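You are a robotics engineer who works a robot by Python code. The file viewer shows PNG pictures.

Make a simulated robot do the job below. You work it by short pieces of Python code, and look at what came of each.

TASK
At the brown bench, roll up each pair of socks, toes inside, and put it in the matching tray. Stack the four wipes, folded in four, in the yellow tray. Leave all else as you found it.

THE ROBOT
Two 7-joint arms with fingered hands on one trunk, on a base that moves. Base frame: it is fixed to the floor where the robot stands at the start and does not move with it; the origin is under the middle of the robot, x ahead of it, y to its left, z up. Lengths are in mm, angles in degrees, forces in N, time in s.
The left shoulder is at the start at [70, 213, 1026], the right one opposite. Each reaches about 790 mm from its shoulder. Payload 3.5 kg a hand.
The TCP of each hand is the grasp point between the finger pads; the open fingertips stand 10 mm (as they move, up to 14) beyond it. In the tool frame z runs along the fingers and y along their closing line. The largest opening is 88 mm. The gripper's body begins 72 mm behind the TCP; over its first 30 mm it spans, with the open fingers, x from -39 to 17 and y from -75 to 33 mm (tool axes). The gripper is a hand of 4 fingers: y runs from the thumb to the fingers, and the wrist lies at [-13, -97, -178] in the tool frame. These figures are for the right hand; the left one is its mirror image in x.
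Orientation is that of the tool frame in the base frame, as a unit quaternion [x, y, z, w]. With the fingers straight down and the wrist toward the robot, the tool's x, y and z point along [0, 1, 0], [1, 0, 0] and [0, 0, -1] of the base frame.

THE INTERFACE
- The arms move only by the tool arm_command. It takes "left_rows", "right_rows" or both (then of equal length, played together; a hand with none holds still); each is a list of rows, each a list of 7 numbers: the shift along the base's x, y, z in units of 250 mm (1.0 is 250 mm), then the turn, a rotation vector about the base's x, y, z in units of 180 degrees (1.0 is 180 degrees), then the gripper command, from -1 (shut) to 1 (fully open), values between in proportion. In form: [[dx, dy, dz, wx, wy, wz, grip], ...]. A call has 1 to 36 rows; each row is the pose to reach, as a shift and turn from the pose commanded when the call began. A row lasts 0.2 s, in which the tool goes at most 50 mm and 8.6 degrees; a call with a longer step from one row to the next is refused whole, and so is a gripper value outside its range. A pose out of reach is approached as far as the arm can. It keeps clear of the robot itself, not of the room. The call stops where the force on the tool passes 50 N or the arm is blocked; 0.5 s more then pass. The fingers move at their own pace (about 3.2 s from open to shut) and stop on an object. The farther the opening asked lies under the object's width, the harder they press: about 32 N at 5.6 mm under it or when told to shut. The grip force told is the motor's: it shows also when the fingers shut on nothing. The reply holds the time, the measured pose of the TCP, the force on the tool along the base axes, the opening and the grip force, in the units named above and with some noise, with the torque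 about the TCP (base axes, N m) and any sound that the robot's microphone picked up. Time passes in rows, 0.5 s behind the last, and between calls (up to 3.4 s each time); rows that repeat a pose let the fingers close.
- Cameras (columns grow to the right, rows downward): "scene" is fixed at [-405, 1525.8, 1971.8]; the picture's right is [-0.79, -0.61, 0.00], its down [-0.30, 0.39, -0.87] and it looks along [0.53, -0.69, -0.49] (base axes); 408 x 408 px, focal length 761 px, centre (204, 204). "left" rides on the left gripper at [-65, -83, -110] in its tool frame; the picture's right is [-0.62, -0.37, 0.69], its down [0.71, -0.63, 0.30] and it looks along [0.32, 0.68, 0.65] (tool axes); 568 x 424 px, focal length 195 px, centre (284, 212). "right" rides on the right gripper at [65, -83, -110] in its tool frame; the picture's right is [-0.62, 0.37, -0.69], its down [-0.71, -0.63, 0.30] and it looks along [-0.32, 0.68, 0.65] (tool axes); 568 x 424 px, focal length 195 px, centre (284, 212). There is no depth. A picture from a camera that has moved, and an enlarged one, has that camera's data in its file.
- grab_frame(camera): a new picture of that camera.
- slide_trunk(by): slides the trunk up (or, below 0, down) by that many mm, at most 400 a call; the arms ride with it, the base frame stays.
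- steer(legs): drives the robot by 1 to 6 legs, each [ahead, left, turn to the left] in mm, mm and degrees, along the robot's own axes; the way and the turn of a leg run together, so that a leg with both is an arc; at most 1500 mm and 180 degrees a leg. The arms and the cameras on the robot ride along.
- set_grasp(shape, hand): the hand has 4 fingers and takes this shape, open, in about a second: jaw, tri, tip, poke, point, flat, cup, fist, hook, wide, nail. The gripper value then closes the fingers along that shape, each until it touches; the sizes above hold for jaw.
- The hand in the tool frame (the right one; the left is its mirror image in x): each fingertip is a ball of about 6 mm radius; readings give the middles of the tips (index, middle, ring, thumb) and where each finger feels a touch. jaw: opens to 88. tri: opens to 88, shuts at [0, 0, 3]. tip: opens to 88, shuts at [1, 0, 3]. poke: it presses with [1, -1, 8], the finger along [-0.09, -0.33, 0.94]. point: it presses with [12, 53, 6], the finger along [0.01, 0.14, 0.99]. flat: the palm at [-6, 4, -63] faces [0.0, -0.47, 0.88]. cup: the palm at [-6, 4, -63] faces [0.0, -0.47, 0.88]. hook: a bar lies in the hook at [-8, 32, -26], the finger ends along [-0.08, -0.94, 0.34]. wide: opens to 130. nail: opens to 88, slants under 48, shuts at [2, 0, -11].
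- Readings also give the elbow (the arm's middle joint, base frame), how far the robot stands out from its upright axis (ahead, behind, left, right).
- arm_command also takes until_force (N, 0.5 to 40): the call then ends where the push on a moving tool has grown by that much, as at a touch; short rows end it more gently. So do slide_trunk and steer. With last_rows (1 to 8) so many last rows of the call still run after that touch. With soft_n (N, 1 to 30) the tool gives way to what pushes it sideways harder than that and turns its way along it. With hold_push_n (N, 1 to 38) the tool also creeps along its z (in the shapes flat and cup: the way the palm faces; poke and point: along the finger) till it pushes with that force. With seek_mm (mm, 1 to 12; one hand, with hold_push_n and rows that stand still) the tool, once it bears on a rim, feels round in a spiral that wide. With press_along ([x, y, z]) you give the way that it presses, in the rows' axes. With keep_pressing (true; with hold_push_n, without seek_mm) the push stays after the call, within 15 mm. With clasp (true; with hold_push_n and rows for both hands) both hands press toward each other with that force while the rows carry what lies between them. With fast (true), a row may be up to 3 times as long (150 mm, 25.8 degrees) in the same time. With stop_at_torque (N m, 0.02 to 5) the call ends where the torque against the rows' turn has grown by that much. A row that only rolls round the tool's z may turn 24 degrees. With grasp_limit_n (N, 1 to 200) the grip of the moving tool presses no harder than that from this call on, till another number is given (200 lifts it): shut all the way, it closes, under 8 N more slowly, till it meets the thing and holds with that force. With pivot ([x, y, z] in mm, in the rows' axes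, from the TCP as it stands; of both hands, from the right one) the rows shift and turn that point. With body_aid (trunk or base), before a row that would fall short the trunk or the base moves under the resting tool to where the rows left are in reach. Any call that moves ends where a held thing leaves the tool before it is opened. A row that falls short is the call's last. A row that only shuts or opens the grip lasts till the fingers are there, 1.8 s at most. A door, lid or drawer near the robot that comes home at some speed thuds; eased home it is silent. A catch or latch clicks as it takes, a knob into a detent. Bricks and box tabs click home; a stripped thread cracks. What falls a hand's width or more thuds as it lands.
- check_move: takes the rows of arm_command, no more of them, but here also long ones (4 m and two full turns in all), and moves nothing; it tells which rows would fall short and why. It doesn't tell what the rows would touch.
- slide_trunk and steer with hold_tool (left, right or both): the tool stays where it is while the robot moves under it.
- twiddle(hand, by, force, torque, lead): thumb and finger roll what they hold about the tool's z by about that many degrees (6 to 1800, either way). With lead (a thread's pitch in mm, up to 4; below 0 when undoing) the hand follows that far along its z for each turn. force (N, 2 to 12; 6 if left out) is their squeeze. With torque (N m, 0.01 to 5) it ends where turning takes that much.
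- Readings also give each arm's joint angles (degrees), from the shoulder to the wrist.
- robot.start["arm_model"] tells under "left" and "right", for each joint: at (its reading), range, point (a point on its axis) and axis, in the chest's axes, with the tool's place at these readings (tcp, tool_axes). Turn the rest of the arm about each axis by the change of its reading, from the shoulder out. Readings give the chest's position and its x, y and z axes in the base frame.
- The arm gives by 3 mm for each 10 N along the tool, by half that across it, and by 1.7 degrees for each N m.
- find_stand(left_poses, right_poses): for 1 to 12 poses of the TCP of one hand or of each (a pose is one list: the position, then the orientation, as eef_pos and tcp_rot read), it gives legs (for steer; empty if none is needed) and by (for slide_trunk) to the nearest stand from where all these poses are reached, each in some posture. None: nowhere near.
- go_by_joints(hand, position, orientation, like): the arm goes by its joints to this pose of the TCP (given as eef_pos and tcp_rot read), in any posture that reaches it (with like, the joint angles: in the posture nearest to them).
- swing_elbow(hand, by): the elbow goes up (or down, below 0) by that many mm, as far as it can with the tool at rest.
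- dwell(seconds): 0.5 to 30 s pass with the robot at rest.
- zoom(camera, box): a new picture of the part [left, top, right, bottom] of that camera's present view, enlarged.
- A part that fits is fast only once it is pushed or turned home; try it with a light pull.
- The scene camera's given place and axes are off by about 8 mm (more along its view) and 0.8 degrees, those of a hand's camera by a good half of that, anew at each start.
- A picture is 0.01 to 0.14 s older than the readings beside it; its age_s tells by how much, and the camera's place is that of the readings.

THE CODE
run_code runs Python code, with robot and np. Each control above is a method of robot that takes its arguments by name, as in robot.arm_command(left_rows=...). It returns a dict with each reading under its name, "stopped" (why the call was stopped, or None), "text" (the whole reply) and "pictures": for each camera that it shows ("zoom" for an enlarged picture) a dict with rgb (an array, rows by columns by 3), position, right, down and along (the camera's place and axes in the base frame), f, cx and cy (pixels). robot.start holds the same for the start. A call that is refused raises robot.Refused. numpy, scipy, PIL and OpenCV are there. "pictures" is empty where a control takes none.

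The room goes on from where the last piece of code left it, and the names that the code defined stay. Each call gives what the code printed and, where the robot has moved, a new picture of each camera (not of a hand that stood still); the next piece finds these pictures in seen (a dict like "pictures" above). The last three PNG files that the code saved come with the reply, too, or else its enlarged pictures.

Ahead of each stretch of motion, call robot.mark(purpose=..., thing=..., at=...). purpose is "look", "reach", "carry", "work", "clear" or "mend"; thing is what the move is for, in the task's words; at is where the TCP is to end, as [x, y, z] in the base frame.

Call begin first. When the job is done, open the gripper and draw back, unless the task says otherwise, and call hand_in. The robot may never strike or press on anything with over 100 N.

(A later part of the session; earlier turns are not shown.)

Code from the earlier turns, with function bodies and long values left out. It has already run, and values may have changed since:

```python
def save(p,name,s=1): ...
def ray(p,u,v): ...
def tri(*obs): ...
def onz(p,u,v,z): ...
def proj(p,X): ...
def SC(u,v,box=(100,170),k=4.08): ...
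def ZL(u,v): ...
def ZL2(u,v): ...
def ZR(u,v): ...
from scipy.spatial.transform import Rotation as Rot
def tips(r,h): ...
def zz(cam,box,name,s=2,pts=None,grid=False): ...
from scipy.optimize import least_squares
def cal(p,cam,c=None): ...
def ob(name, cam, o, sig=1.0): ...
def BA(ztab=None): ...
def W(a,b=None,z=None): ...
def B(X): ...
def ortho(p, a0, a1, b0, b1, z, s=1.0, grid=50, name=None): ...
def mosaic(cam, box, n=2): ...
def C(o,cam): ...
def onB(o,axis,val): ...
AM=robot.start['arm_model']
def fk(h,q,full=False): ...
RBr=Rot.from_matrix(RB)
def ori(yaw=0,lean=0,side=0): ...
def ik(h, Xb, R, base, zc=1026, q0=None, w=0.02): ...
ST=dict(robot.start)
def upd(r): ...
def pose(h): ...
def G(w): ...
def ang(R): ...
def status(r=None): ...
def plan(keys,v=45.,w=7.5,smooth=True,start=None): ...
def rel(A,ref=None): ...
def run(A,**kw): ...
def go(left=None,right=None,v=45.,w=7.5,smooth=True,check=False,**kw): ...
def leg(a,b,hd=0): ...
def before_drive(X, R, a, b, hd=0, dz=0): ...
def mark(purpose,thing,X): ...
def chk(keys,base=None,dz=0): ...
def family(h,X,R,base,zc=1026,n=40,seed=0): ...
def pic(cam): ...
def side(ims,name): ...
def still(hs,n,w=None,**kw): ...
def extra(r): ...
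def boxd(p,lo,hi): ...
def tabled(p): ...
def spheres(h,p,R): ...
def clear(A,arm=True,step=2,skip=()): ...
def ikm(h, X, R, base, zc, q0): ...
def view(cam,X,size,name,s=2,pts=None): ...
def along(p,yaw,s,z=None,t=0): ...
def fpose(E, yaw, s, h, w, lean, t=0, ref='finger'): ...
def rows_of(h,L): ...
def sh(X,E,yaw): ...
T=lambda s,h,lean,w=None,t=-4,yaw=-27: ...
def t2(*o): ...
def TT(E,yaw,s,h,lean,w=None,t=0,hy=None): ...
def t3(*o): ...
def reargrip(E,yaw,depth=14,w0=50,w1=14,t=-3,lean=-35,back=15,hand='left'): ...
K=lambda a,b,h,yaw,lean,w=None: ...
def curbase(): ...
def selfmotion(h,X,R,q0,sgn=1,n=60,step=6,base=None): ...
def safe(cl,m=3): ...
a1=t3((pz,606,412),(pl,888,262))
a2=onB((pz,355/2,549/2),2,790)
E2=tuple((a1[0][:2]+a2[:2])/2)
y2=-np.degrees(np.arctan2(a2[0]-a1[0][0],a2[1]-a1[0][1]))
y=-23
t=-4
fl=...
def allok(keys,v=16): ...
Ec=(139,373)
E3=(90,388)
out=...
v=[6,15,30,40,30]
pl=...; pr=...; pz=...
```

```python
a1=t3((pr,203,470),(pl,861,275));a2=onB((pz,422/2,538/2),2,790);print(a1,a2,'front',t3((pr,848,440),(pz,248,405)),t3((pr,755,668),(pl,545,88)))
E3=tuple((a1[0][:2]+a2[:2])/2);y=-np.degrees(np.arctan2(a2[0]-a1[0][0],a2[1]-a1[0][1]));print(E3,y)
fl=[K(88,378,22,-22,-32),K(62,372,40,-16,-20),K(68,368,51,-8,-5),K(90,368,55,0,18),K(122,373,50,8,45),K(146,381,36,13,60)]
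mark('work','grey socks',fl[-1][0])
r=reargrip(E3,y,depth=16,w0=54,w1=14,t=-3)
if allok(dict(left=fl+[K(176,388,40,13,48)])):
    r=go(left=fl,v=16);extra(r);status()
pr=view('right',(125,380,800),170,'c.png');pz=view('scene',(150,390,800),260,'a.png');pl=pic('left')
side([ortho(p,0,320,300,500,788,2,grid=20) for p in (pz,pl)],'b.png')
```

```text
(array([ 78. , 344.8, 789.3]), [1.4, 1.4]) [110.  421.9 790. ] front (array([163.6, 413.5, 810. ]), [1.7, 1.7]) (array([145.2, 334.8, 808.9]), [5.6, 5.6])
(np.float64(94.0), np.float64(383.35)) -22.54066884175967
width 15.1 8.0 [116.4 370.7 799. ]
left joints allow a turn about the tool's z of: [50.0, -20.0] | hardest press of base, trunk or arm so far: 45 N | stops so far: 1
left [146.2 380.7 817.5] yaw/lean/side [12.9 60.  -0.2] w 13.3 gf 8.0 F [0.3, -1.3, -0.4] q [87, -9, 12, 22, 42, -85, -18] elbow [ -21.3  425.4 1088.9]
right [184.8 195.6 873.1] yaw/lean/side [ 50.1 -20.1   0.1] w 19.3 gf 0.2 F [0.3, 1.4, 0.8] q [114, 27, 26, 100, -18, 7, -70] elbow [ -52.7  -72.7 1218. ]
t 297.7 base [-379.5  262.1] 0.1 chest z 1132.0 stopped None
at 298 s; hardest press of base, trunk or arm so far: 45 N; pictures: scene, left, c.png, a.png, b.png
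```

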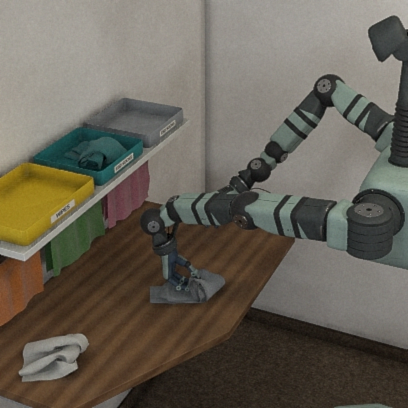

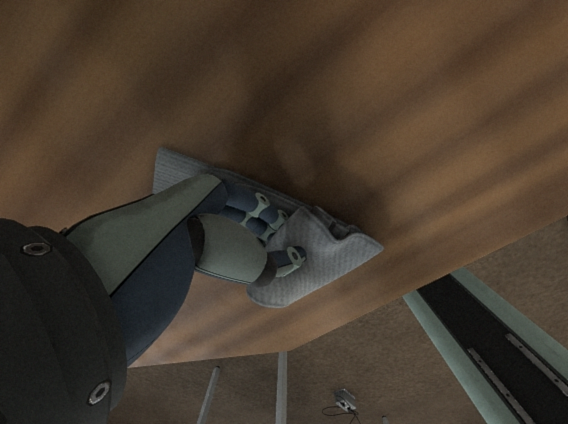

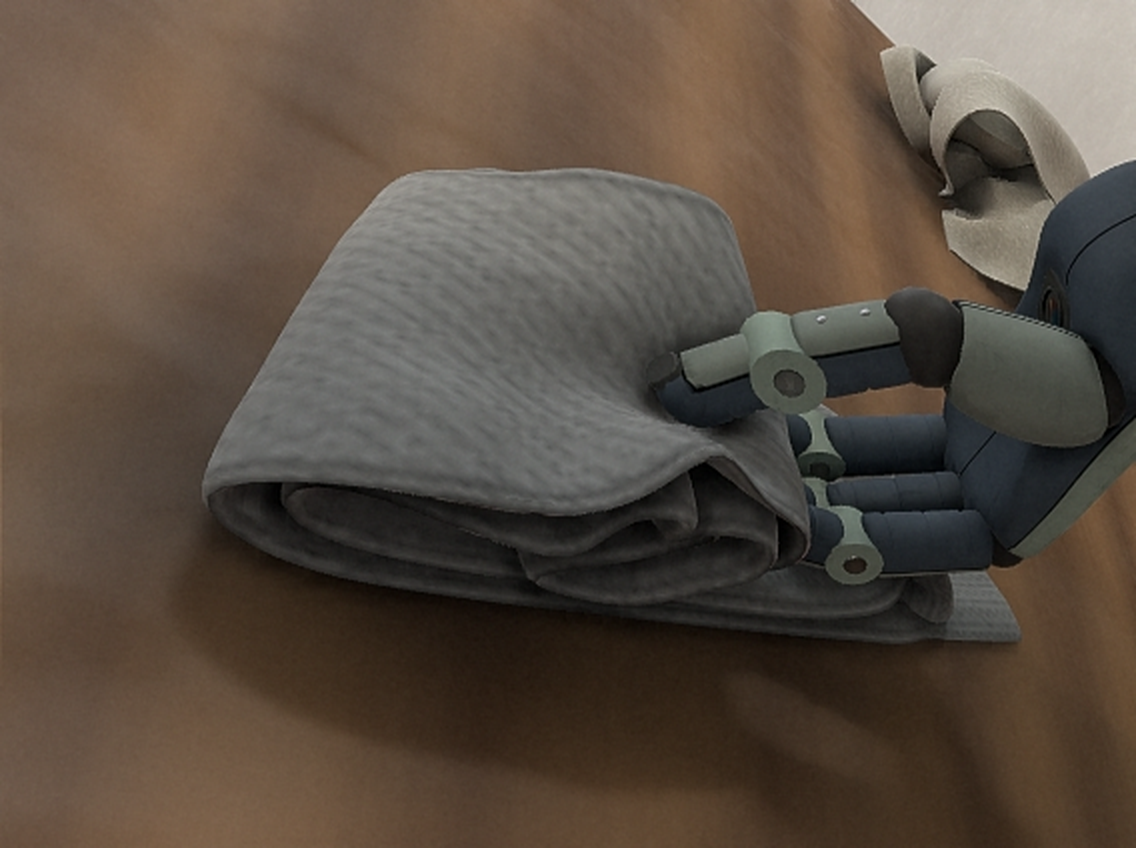

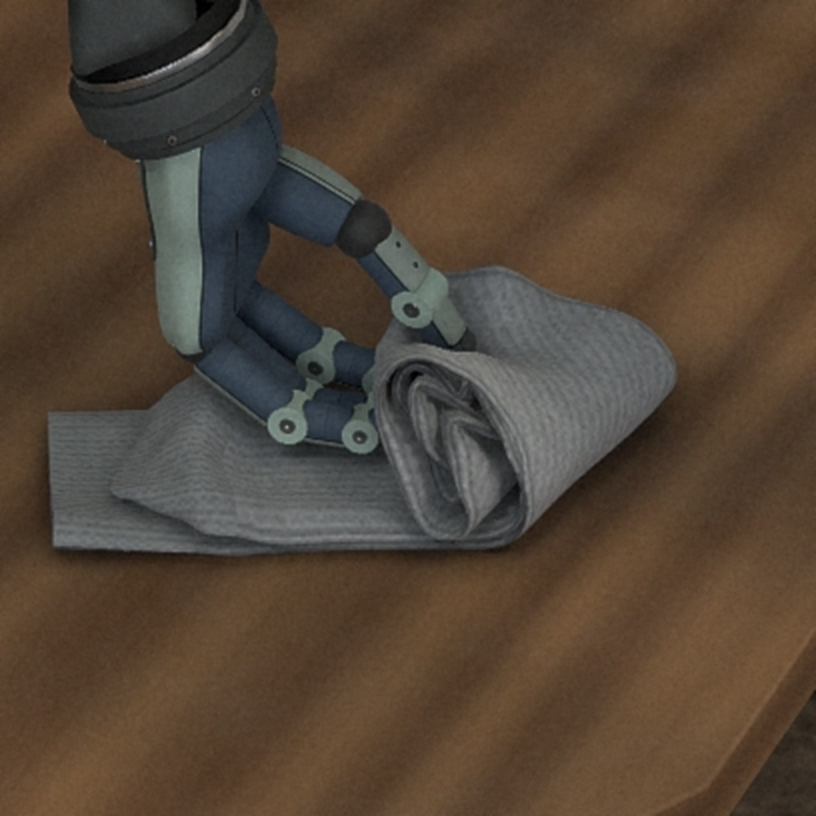

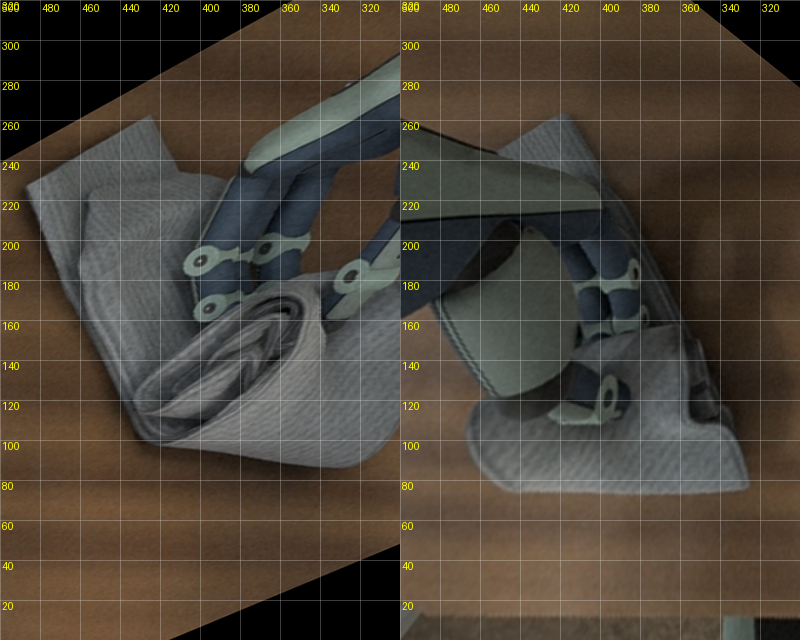

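```python
k0=[K(157,398,32,20,58)];Ec=(157,398);E4=(98,384)
out=[TT(Ec,22,1,31,56,24),TT(Ec,22,36,36,44,28),TT(Ec,22,28,84,26,40),TT(E4,5,40,86,-5,58),TT(E4,2,14,64,-26,66)]
v=[6,15,30,40,30]
if allok(dict(left=k0+out)):
    mark('work','grey socks',k0[0][0]);go(left=k0,v=8)
    mark('reach','grey socks',out[-1][0]);r=go(left=out,v=v);extra(r);status()
    pr=view('right',(130,385,800),160,'c.png');pz=view('scene',(150,400,800),240,'a.png');pl=view('left',(115,390,800),170,'b.png')
```

```text
left hand out of reach, approached as far as the arm can: row 5 (row 5: joint 4, 5 at its end (1 is at the shoulder); short by 26.0 mm and 8.0 degrees) | left joints allow a turn about the tool's z of: [0.0, -40.0] | hardest press of base, trunk or arm so far: 45 N | stops so far: 1
left [190.8 410.1 837.4] yaw/lean/side [22.4 36.7  0. ] w 34.9 gf 0.1 F [0.4, -0.9, -0.3] q [86, -10, 52, 0, 84, -38, -55] elbow [ -25.5  404.6 1094.9]
right [185.1 195.9 873. ] yaw/lean/side [ 50.1 -20.1   0.1] w 19.3 gf 0.1 F [0.0, 1.5, 0.8] q [114, 27, 26, 100, -18, 7, -70] elbow [ -52.7  -72.7 1218. ]
t 300.2 base [-379.5  262.2] 0.1 chest z 1132.2 stopped None
at 300 s; hardest press of base, trunk or arm so far: 45 N; pictures: scene, left, c.png, a.png, b.png
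```

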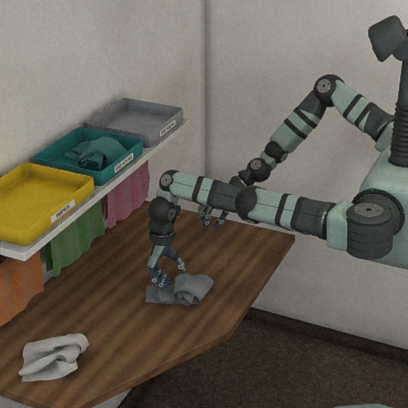

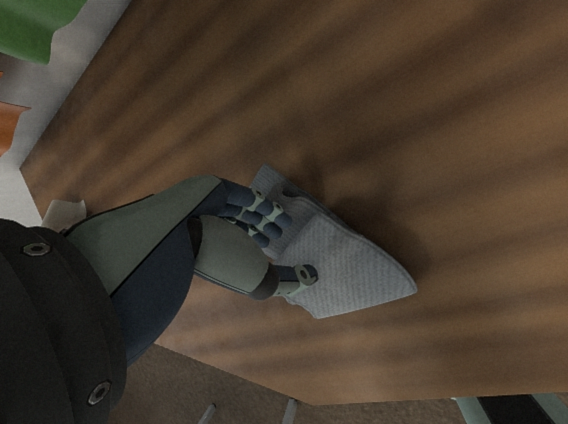

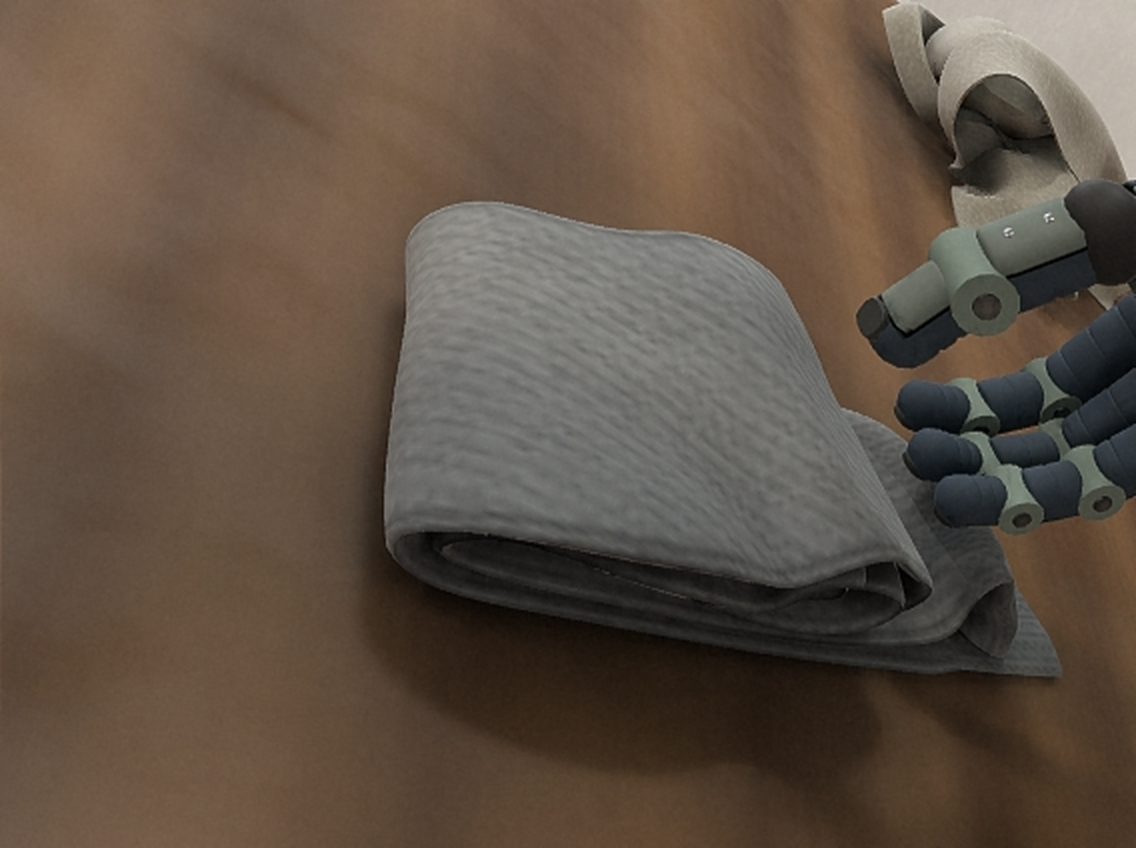

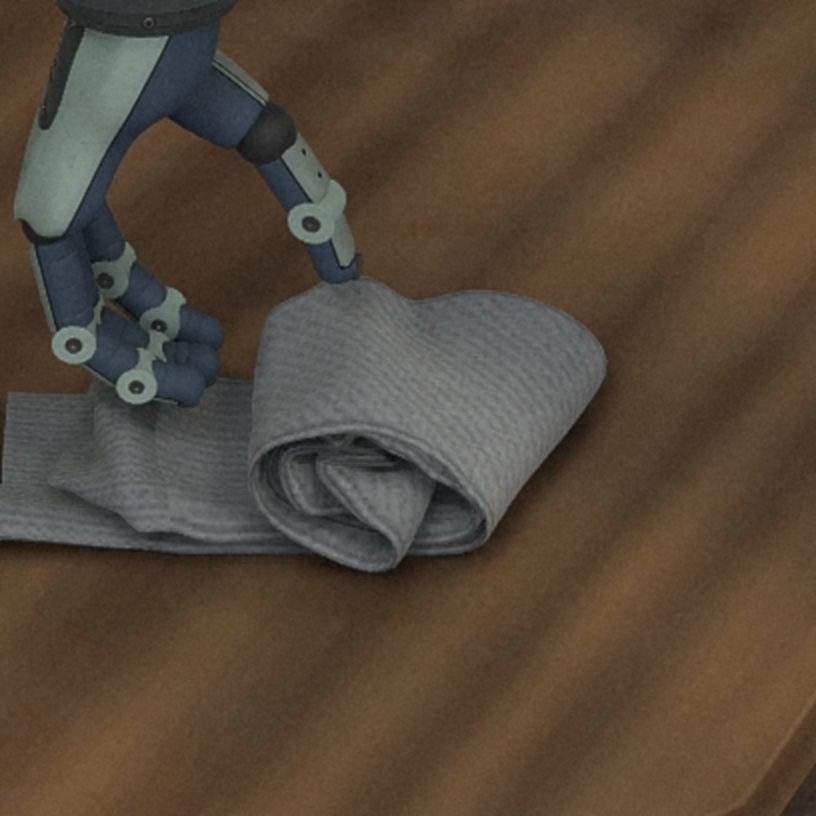

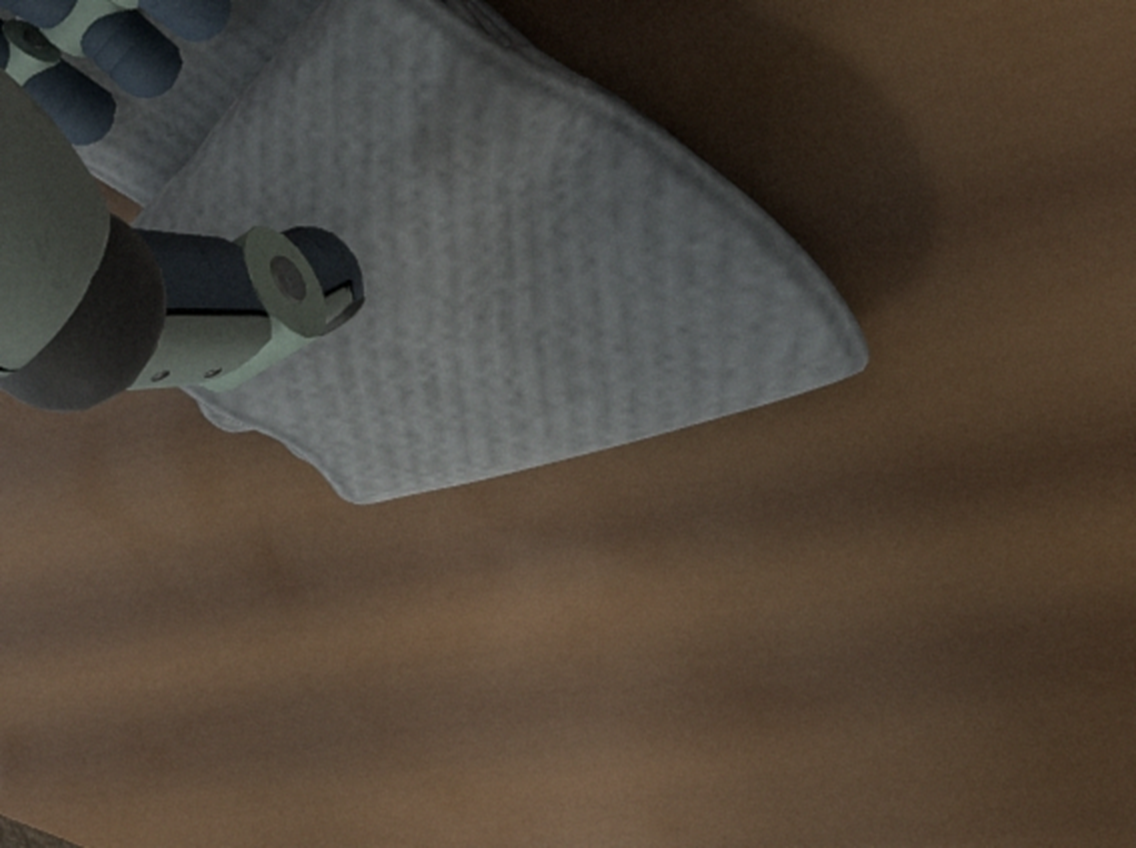

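```python
status()
import inspect
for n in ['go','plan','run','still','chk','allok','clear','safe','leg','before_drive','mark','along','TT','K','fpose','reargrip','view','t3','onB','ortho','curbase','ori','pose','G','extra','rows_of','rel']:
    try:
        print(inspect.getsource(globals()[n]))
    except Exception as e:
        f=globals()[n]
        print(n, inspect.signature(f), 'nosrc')
```

```text
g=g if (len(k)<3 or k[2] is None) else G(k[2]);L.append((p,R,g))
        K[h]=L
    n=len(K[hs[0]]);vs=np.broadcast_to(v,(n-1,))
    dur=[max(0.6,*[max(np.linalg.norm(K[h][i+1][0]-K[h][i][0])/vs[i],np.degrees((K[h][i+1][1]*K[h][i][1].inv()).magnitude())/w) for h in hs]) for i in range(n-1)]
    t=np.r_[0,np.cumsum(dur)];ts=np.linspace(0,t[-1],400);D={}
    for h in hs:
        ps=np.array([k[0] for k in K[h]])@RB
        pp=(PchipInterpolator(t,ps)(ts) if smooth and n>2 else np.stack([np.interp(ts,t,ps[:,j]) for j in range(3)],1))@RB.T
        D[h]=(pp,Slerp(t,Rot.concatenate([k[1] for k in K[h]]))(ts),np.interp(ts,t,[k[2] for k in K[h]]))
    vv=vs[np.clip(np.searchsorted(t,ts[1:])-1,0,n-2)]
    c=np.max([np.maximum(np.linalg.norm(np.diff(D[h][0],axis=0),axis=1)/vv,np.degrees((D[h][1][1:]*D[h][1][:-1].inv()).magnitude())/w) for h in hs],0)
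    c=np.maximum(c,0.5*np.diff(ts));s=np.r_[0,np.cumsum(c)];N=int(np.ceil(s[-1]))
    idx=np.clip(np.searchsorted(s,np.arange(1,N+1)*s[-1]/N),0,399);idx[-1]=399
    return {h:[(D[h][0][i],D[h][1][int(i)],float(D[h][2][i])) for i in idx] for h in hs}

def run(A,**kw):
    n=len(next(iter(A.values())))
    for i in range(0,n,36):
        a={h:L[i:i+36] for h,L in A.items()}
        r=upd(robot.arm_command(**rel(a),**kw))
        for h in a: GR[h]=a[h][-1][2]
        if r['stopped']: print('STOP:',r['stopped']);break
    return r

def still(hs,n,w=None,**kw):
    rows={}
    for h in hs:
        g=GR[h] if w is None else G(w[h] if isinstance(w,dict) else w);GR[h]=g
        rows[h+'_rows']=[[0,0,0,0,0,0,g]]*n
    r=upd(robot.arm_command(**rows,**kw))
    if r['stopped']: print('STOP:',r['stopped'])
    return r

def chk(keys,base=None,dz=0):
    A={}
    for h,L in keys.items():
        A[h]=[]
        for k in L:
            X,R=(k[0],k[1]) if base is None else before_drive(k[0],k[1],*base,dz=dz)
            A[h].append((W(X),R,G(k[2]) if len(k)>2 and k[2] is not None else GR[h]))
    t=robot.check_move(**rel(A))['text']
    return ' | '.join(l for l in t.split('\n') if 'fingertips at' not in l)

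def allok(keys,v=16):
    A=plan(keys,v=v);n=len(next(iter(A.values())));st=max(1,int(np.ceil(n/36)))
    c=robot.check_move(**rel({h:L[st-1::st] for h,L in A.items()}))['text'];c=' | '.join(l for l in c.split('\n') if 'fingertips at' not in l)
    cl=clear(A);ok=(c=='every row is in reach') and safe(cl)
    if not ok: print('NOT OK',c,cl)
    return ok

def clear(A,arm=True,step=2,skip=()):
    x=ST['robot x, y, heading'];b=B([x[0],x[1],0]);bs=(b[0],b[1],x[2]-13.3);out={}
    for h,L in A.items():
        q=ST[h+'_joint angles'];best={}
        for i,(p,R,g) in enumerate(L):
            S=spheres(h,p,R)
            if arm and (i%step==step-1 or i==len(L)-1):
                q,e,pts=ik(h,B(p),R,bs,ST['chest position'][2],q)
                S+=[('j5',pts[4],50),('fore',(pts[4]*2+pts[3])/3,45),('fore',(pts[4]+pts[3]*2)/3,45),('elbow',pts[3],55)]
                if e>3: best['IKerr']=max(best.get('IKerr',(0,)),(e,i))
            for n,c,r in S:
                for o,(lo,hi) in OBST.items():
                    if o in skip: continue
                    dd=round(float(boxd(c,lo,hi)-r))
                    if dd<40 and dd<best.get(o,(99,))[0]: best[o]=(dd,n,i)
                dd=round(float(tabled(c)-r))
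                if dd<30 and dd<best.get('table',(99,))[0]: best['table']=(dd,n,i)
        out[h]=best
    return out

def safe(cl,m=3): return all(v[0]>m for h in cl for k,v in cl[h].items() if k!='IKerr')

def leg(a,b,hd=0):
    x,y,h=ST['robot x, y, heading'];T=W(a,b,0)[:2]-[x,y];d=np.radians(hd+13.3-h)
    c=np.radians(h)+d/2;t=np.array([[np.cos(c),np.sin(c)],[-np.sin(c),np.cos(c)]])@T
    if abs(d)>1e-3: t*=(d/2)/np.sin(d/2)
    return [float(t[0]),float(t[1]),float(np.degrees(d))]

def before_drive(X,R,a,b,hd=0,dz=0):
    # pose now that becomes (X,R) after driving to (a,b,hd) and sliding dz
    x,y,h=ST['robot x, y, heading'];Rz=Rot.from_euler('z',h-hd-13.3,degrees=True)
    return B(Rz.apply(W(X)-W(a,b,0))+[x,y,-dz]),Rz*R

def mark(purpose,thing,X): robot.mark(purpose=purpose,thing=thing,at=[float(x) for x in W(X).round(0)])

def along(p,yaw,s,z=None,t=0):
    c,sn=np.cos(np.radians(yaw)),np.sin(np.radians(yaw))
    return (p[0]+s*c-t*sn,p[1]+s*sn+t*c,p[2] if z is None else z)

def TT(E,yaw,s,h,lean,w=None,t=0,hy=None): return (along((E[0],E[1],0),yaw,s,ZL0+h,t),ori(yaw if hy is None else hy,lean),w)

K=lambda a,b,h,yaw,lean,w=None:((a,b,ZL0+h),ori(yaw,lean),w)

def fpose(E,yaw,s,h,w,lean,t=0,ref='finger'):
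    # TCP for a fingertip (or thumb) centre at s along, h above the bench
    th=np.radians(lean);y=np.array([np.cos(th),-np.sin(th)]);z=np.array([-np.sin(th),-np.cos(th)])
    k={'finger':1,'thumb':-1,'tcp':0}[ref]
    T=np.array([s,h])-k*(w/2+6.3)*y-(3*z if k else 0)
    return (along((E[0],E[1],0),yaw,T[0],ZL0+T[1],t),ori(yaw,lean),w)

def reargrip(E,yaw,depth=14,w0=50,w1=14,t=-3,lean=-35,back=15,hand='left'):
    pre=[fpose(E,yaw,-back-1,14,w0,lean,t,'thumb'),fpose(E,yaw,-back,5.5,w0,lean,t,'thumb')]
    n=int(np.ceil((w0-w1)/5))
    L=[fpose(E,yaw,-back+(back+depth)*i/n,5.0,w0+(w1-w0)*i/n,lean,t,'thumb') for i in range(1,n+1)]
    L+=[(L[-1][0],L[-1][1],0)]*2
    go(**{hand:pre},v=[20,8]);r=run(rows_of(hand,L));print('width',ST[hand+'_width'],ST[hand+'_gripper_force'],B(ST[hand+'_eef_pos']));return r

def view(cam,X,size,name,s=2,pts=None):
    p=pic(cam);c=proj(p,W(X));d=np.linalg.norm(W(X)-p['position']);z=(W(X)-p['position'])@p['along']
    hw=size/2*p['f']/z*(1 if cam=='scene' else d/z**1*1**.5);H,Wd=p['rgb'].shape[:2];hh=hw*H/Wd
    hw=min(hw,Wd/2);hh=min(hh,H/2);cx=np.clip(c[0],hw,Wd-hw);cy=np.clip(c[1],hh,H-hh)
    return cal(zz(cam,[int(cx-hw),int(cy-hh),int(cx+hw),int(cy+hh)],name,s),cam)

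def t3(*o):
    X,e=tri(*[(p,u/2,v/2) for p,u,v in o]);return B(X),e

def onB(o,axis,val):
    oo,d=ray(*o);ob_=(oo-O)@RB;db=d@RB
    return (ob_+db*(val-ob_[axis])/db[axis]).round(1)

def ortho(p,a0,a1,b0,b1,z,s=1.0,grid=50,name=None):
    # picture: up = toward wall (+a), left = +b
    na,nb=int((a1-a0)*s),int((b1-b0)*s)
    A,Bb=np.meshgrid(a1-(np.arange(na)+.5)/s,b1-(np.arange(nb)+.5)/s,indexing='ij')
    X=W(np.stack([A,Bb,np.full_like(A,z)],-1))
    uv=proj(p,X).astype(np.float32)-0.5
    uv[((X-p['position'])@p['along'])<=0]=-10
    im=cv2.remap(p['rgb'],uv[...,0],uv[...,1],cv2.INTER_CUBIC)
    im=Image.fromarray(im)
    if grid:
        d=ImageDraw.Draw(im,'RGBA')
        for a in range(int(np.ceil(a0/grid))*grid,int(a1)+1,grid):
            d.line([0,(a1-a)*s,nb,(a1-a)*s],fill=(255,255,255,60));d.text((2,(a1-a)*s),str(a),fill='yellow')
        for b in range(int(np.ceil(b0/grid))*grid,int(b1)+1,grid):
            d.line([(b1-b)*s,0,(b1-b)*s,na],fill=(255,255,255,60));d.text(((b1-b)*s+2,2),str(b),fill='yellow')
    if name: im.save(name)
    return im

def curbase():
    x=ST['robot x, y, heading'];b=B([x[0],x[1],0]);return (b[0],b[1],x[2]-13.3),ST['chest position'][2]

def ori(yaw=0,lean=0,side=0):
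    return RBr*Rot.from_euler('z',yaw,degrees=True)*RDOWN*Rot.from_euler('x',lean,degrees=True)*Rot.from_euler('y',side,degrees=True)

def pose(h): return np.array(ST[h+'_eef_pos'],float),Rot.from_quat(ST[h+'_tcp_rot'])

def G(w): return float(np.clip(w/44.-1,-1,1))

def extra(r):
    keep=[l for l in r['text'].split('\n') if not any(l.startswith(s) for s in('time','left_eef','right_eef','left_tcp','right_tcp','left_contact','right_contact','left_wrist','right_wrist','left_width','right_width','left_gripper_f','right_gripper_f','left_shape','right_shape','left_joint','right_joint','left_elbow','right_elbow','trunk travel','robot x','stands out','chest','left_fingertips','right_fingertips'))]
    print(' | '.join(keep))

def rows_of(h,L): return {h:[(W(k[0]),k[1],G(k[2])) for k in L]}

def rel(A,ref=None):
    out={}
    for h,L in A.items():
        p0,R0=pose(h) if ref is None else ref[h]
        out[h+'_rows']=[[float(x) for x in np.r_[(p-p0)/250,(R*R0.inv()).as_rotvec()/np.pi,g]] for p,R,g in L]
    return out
at 300 s; hardest press of base, trunk or arm so far: 45 N; pictures: none, as the robot has not moved
```

```python
status()
print(ST['left_joint angles'],ST['left_elbow'] if 'left_elbow' in ST else [k for k in ST])
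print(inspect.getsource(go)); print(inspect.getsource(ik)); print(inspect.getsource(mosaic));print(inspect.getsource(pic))
m=mosaic('scene',[60,150,330,400]);print(type(m))
```

```text
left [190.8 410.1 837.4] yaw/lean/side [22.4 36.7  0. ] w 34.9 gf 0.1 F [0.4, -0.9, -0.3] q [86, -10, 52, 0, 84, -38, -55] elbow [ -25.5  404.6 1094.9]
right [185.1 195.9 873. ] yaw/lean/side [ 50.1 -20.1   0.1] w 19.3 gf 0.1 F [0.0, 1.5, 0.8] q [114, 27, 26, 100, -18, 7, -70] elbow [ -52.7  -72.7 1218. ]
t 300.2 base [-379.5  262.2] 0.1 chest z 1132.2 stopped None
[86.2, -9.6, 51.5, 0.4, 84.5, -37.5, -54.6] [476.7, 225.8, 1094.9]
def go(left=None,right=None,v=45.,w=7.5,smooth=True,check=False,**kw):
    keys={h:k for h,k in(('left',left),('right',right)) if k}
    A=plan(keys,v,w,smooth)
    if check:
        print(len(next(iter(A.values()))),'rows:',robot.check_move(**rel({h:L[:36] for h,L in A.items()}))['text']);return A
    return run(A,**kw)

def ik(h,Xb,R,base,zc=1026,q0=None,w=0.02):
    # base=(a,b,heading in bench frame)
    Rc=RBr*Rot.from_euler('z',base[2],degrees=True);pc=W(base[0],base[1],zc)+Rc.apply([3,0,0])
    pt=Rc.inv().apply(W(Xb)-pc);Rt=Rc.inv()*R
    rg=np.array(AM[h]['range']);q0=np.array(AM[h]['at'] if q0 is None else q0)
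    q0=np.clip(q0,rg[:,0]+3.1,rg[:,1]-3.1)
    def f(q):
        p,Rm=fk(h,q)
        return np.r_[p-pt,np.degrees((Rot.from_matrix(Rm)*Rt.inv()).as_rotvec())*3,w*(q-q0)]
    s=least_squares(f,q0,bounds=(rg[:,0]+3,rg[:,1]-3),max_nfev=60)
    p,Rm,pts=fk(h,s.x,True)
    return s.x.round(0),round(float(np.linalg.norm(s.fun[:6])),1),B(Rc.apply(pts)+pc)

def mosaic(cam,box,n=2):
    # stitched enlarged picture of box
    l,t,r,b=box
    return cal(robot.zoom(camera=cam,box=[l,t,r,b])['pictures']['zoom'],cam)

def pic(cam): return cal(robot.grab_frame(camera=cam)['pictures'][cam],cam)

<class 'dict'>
at 300 s; hardest press of base, trunk or arm so far: 45 N; pictures: 482_zoom.png
```

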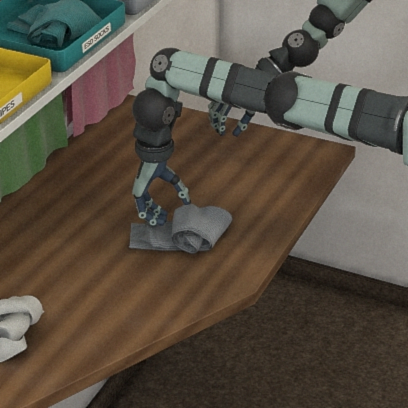

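```python
pz=view('scene',(150,405,800),300,'z.png',s=2)
pr=view('right',(150,405,800),330,'r.png')
pl=view('left',(150,405,800),330,'l.png')
```

```text
at 300 s; hardest press of base, trunk or arm so far: 45 N; pictures: z.png, r.png, l.png
```

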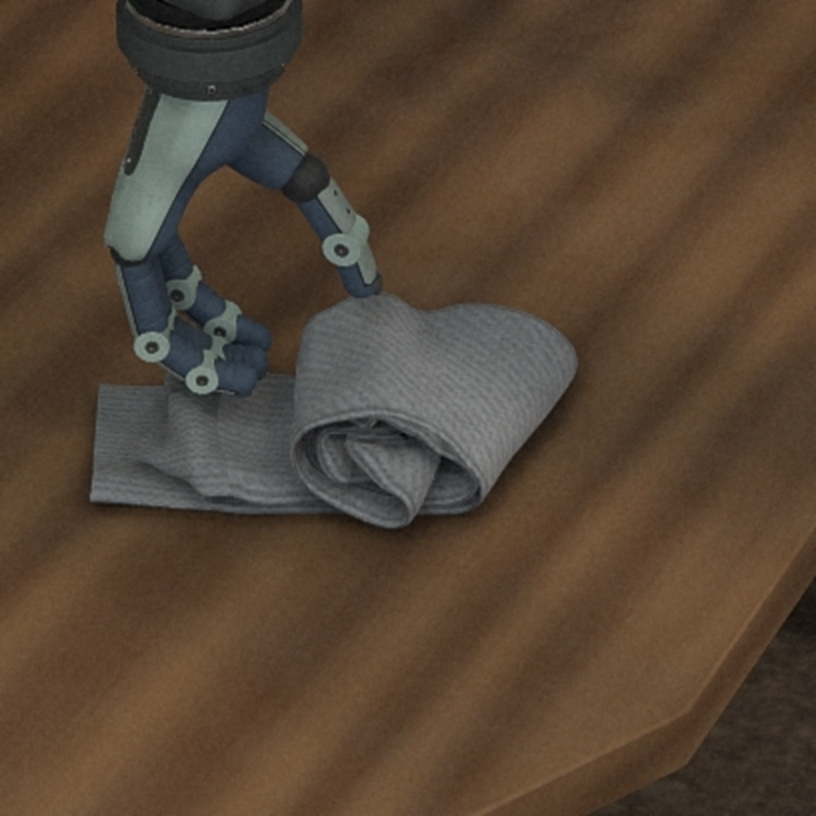

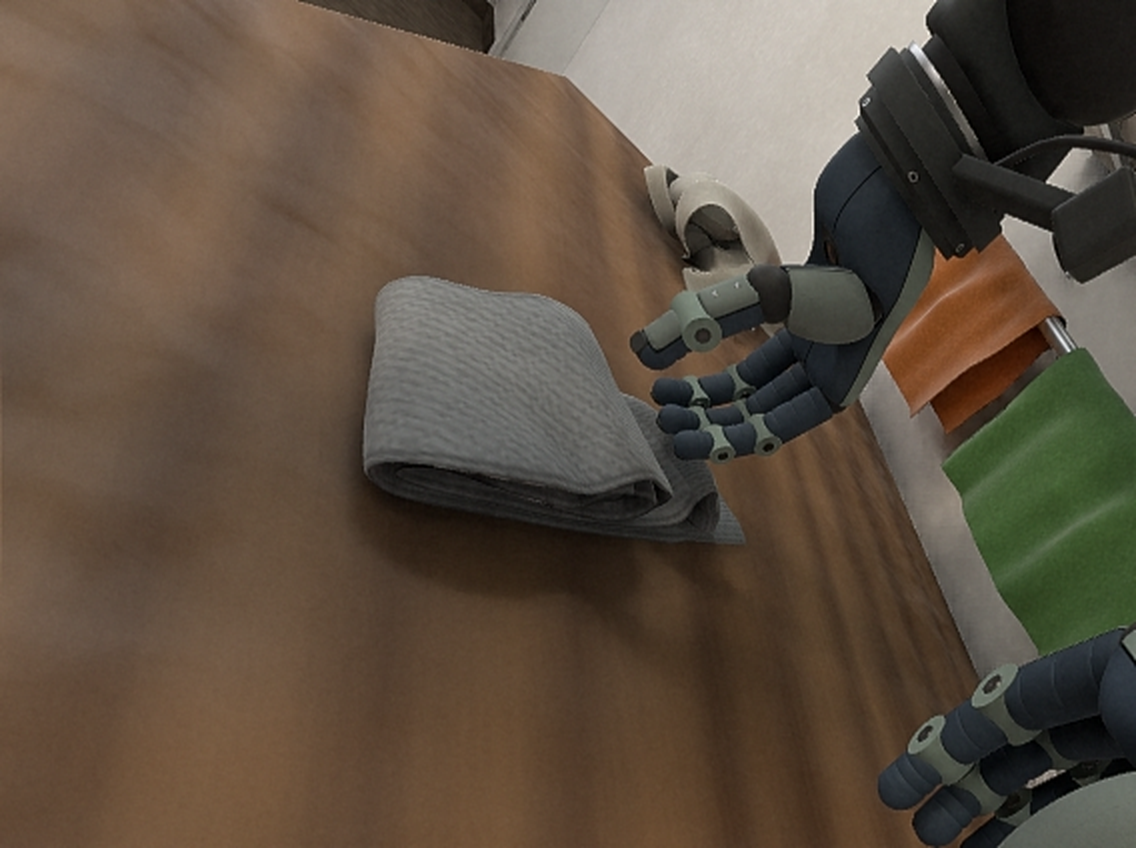

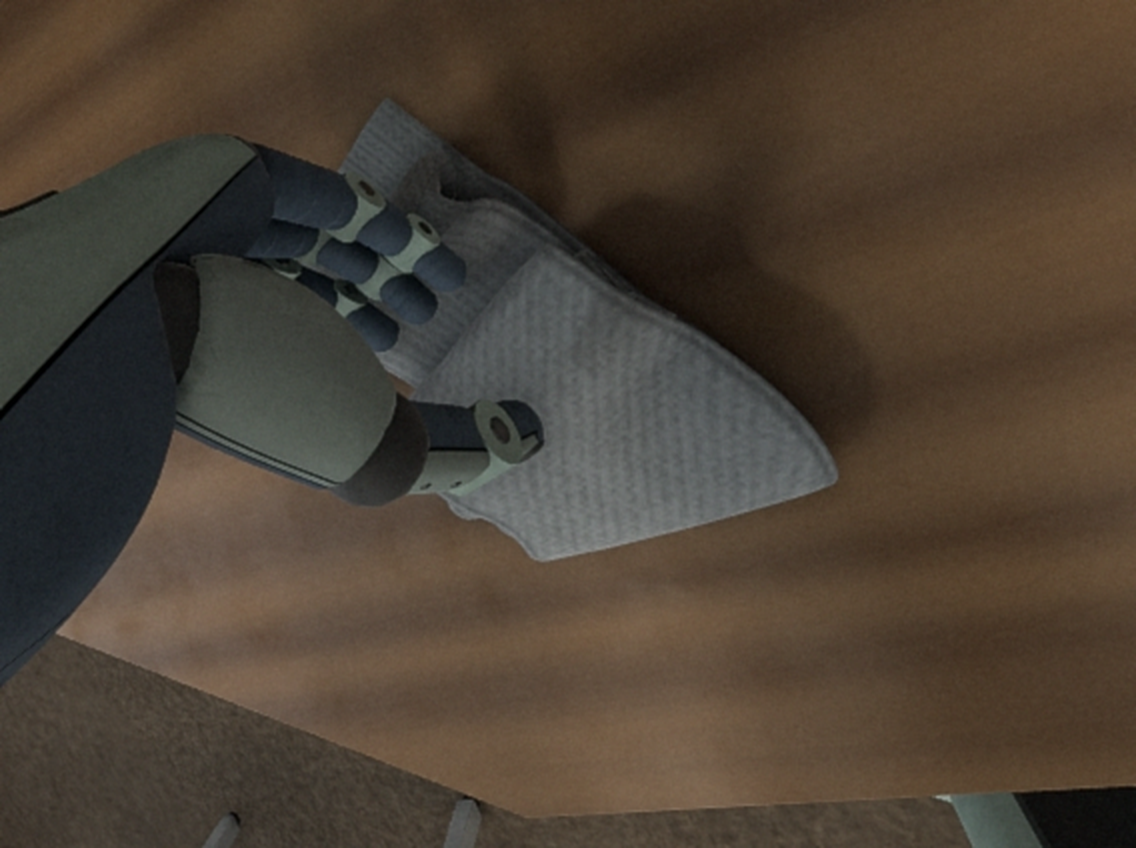

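```python
print('rear-right',t3((pr,368,465),(pl,836,476),(pz,577,360)))
print('rear-left',t3((pr,385,290),(pl,540,560),(pz,487,490)))
print('front-right',t3((pr,668,495),(pl,545,250)))
print('cuff-right',t3((pr,745,545),(pl,388,98),(pz,98,385)))
print('cuff-left',onB((pz,92,500),2,783))
print('front-left',onB((pz,297,445),2,805))
side([ortho(pl,40,300,300,520,805,3,25),ortho(pz,40,300,300,520,805,3,25)],'o.png')
print(AM['left']['range'])
print(chk({'left':[((186,408,842),ori(22,33),40),((176,404,848),ori(20,26),45),((160,398,853),ori(16,18),50),((140,392,853),ori(12,8),56),((115,388,850),ori(8,-2),62),((95,385,843),ori(5,-12),66),((85,383,830),ori(3,-22),70)]}))
```

```text
rear-right (array([110.7, 343. , 793.9]), [2.1, 1.0, 1.7])
rear-left (array([107.6, 433.8, 794.7]), [2.0, 2.1, 1.5])
front-right (array([202.7, 388.3, 803.8]), [0.9, 0.9])
cuff-right (array([272.9, 420.2, 781.4]), [3.3, 0.6, 2.9])
cuff-left [ 86.8 704.4 783. ]
front-left [-21.2 623.9 805. ]
[[-66.0, 170.0], [-23.0, 147.0], [-147.0, 147.0], [2.0, 144.0], [-84.0, 84.0], [-115.0, 115.0], [-172.0, 172.0]]
left hand would fall short: row 1, 2, 3, 4, 5, 6, 7 (row 1: joint 4, 5 at its end (1 is at the shoulder); short by 7.0 mm and 4.0 degrees; another posture of the arm reaches the last pose; with body_aid the robot looks for a place from which the rows are in reach)
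at 300 s; hardest press of base, trunk or arm so far: 45 N; pictures: scene, o.png
```

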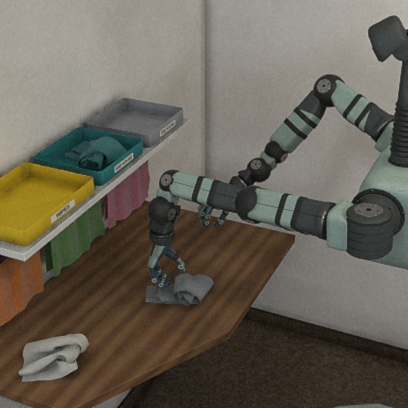

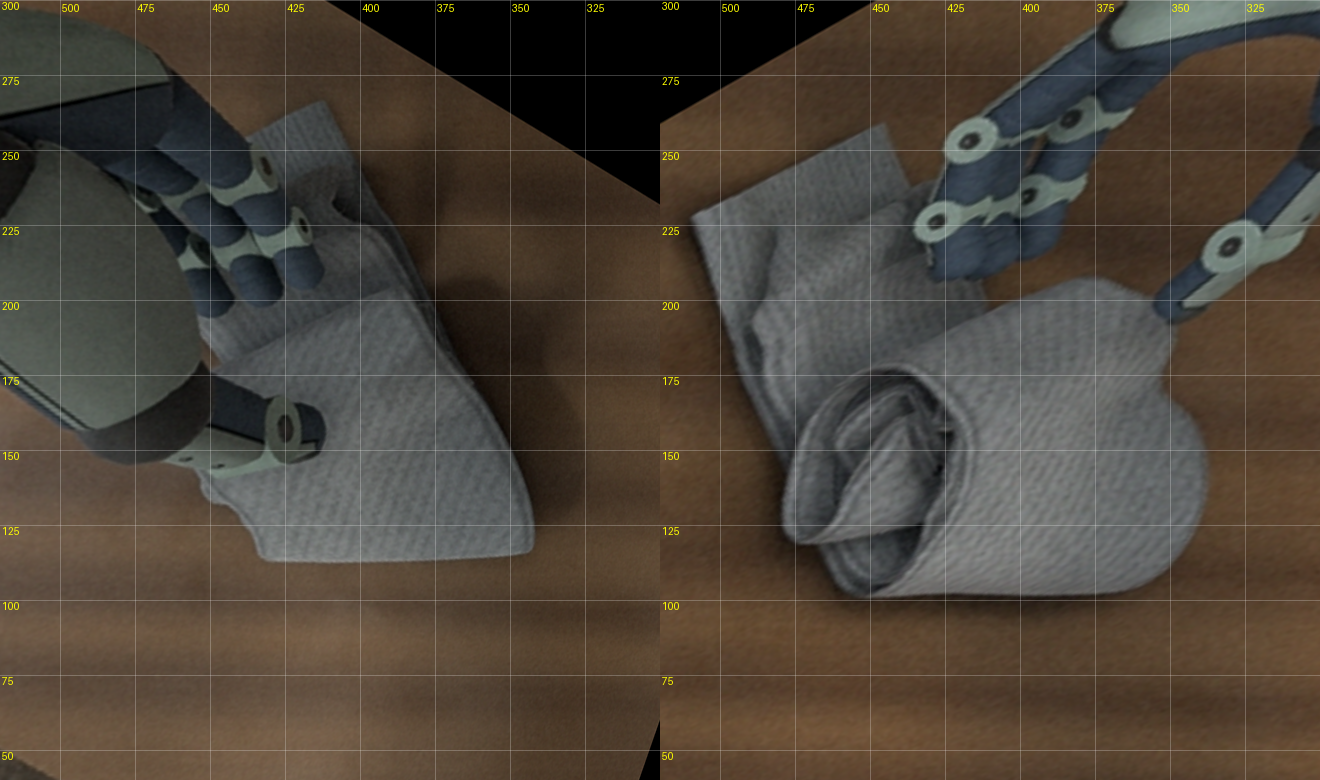

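```python
bs,zc=curbase()
def fkb(h,q,bs=None,zc=None):
    if bs is None: bs,zc=curbase()
    Rc=RBr*Rot.from_euler('z',bs[2],degrees=True);pc=W(bs[0],bs[1],zc)+Rc.apply([3,0,0])
    p,Rm=fk(h,np.array(q,float));return B(Rc.apply(p)+pc),Rc*Rot.from_matrix(Rm)
def yls(R):
    M=(RBr.inv()*R*Rot.identity())
    best=least_squares(lambda x:(ori(*x)*R.inv()).as_rotvec(),[0,0,0]);return best.x.round(1)
q0=np.array(ST['left_joint angles'])
X,R=fkb('left',q0);print(X,yls(R))
for tgt in [((90,386,835),ori(8,-25)),((100,388,860),ori(8,-10)),((130,395,860),ori(15,10))]:
    q,e,pts=ik('left',tgt[0],tgt[1],bs,zc,[60,20,20,80,30,-10,-30]);print(q,e,pts[3])
    q,e,pts=ik('left',tgt[0],tgt[1],bs,zc,q0);print(q,e,pts[3])
    for s in np.linspace(0,1,6):
        X,R=fkb('left',q0+(q-q0)*s);print('   ',X,yls(R))
```

```text
[188.9 409.3 841.5] [22.1 36.4 -0.1]
[109. -20.  25. 124.  81.  51.  78.] 0.2 [ -43.3  363.1 1198.7]
[ 59.  42.  93. 127.  37.  92. -51.] 0.1 [-105.6  652.6 1010.7]
    [188.9 409.3 841.5] [22.1 36.4 -0.1]
    [159.5 454.9 738.6] [16.  35.3 16.1]
    [142.4 448.5 676. ] [ 3.  27.7 18.7]
    [133.3 407.4 670.9] [-5.8 12.4 15.3]
    [121.9 373.7 732.1] [-4.5 -7.2  9.5]
    [ 91.2 383.3 837.8] [  8.2 -25.3  -0.6]
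[117.  12.  44. 124.  62.  41.  27.] 0.0 [ -39.2  515.7 1247.1]
[105.  22.  60. 123.  78.  46.  22.] 0.0 [ -32.2  561.1 1192.4]
    [188.9 409.3 841.5] [22.1 36.4 -0.1]
    [174.6 440.3 817.9] [32.2 31.6 17.5]
    [165.2 459.5 808.9] [32.1 21.3 25. ]
    [157.2 457.8 811.9] [25.3  9.8 23.5]
    [139.9 432.2 828.2] [16.2 -1.1 14.9]
    [ 99.9 389.3 861.8] [  8.1 -10.3  -0.2]
[118.  17.  46. 105.  54.   9.   8.] 0.0 [ -45.6  543.2 1248.9]
[ 86. -19.  24.   5.  81. -51. -45.] 95.0 [ -37.   367.4 1088.1]
    [188.9 409.3 841.5] [22.1 36.4 -0.1]
    [189.3 403.9 842.2] [22.3 35.2  2.7]
    [189.6 398.6 843.3] [22.5 34.   5.6]
    [189.7 393.4 844.9] [22.6 32.8  8.3]
    [189.6 388.3 847. ] [22.8 31.6 11.1]
    [189.4 383.3 849.6] [23.  30.2 13.8]
at 300 s; hardest press of base, trunk or arm so far: 45 N; pictures: none, as the robot has not moved
```

```python
qT=np.array([118,17,46,105,54,9,8.])
for s in np.linspace(0,1,9):
    X,R=fkb('left',q0+(qT-q0)*s);print('   ',X,yls(R))
# rows that follow the joint path
X0,R0=fkb('left',q0);Xc=B(ST['left_eef_pos']);Rc_=pose('left')[1]
def jrows(qs,w=40):
    L=[]
    for q in qs:
        X,R=fkb('left',q);L.append((X-X0+Xc,R*R0.inv()*Rc_,w))
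    return L
for d in [[4,3,0,14,-4,6,8],[5,3,0,14,-6,6,8],[6,2,0,14,-6,6,6]]:
    L=jrows([q0+np.array(d)*i for i in range(1,6)])
    print([(k[0].round(0),yls(k[1])) for k in L]);print(chk({'left':L}))
```

```text
[188.9 409.3 841.5] [22.1 36.4 -0.1]
    [199.5 420.1 843.3] [24.3 33.1  6.2]
    [207.3 427.9 845.7] [25.  29.  10.4]
    [211.2 431.9 848.2] [24.5 24.7 12.7]
    [209.8 431.7 850.6] [23.1 20.5 13.1]
    [201.8 427.3 852.9] [21.1 16.7 11.9]
    [186.3 418.9 855.4] [18.9 13.6  9.3]
    [162.4 407.2 858.5] [16.8 11.4  5.3]
    [129.5 393.4 863.1] [14.8 10.1  0.2]
[(array([199., 412., 837.]), array([23.4, 33.9,  6. ])), (array([204., 411., 838.]), array([22.8, 30.3,  9.8])), (array([205., 405., 840.]), array([21. , 26.3, 11.5])), (array([199., 395., 842.]), array([18.2, 22.4, 11.4])), (array([185., 380., 845.]), array([14.9, 18.8,  9.6]))]
every row is in reach
[(array([211., 409., 846.]), array([21.2, 31.9,  4.2])), (array([228., 402., 856.]), array([18.6, 26.6,  6. ])), (array([238., 386., 867.]), array([15.2, 21.3,  5.7])), (array([238., 364., 879.]), array([11.3, 16.3,  3.6])), (array([226., 338., 892.]), array([ 7.4, 12. , -0.2]))]
every row is in reach
[(array([214., 401., 855.]), array([18.1, 31.1,  4.1])), (array([233., 386., 874.]), array([13. , 24.9,  6.5])), (array([244., 364., 894.]), array([ 7.3, 18.8,  7.7])), (array([244., 337., 914.]), array([ 1.2, 12.8,  7.6])), (array([231., 308., 932.]), array([-4.9,  7.4,  6.5]))]
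every row is in reach
at 300 s; hardest press of base, trunk or arm so far: 45 N; pictures: scene
```

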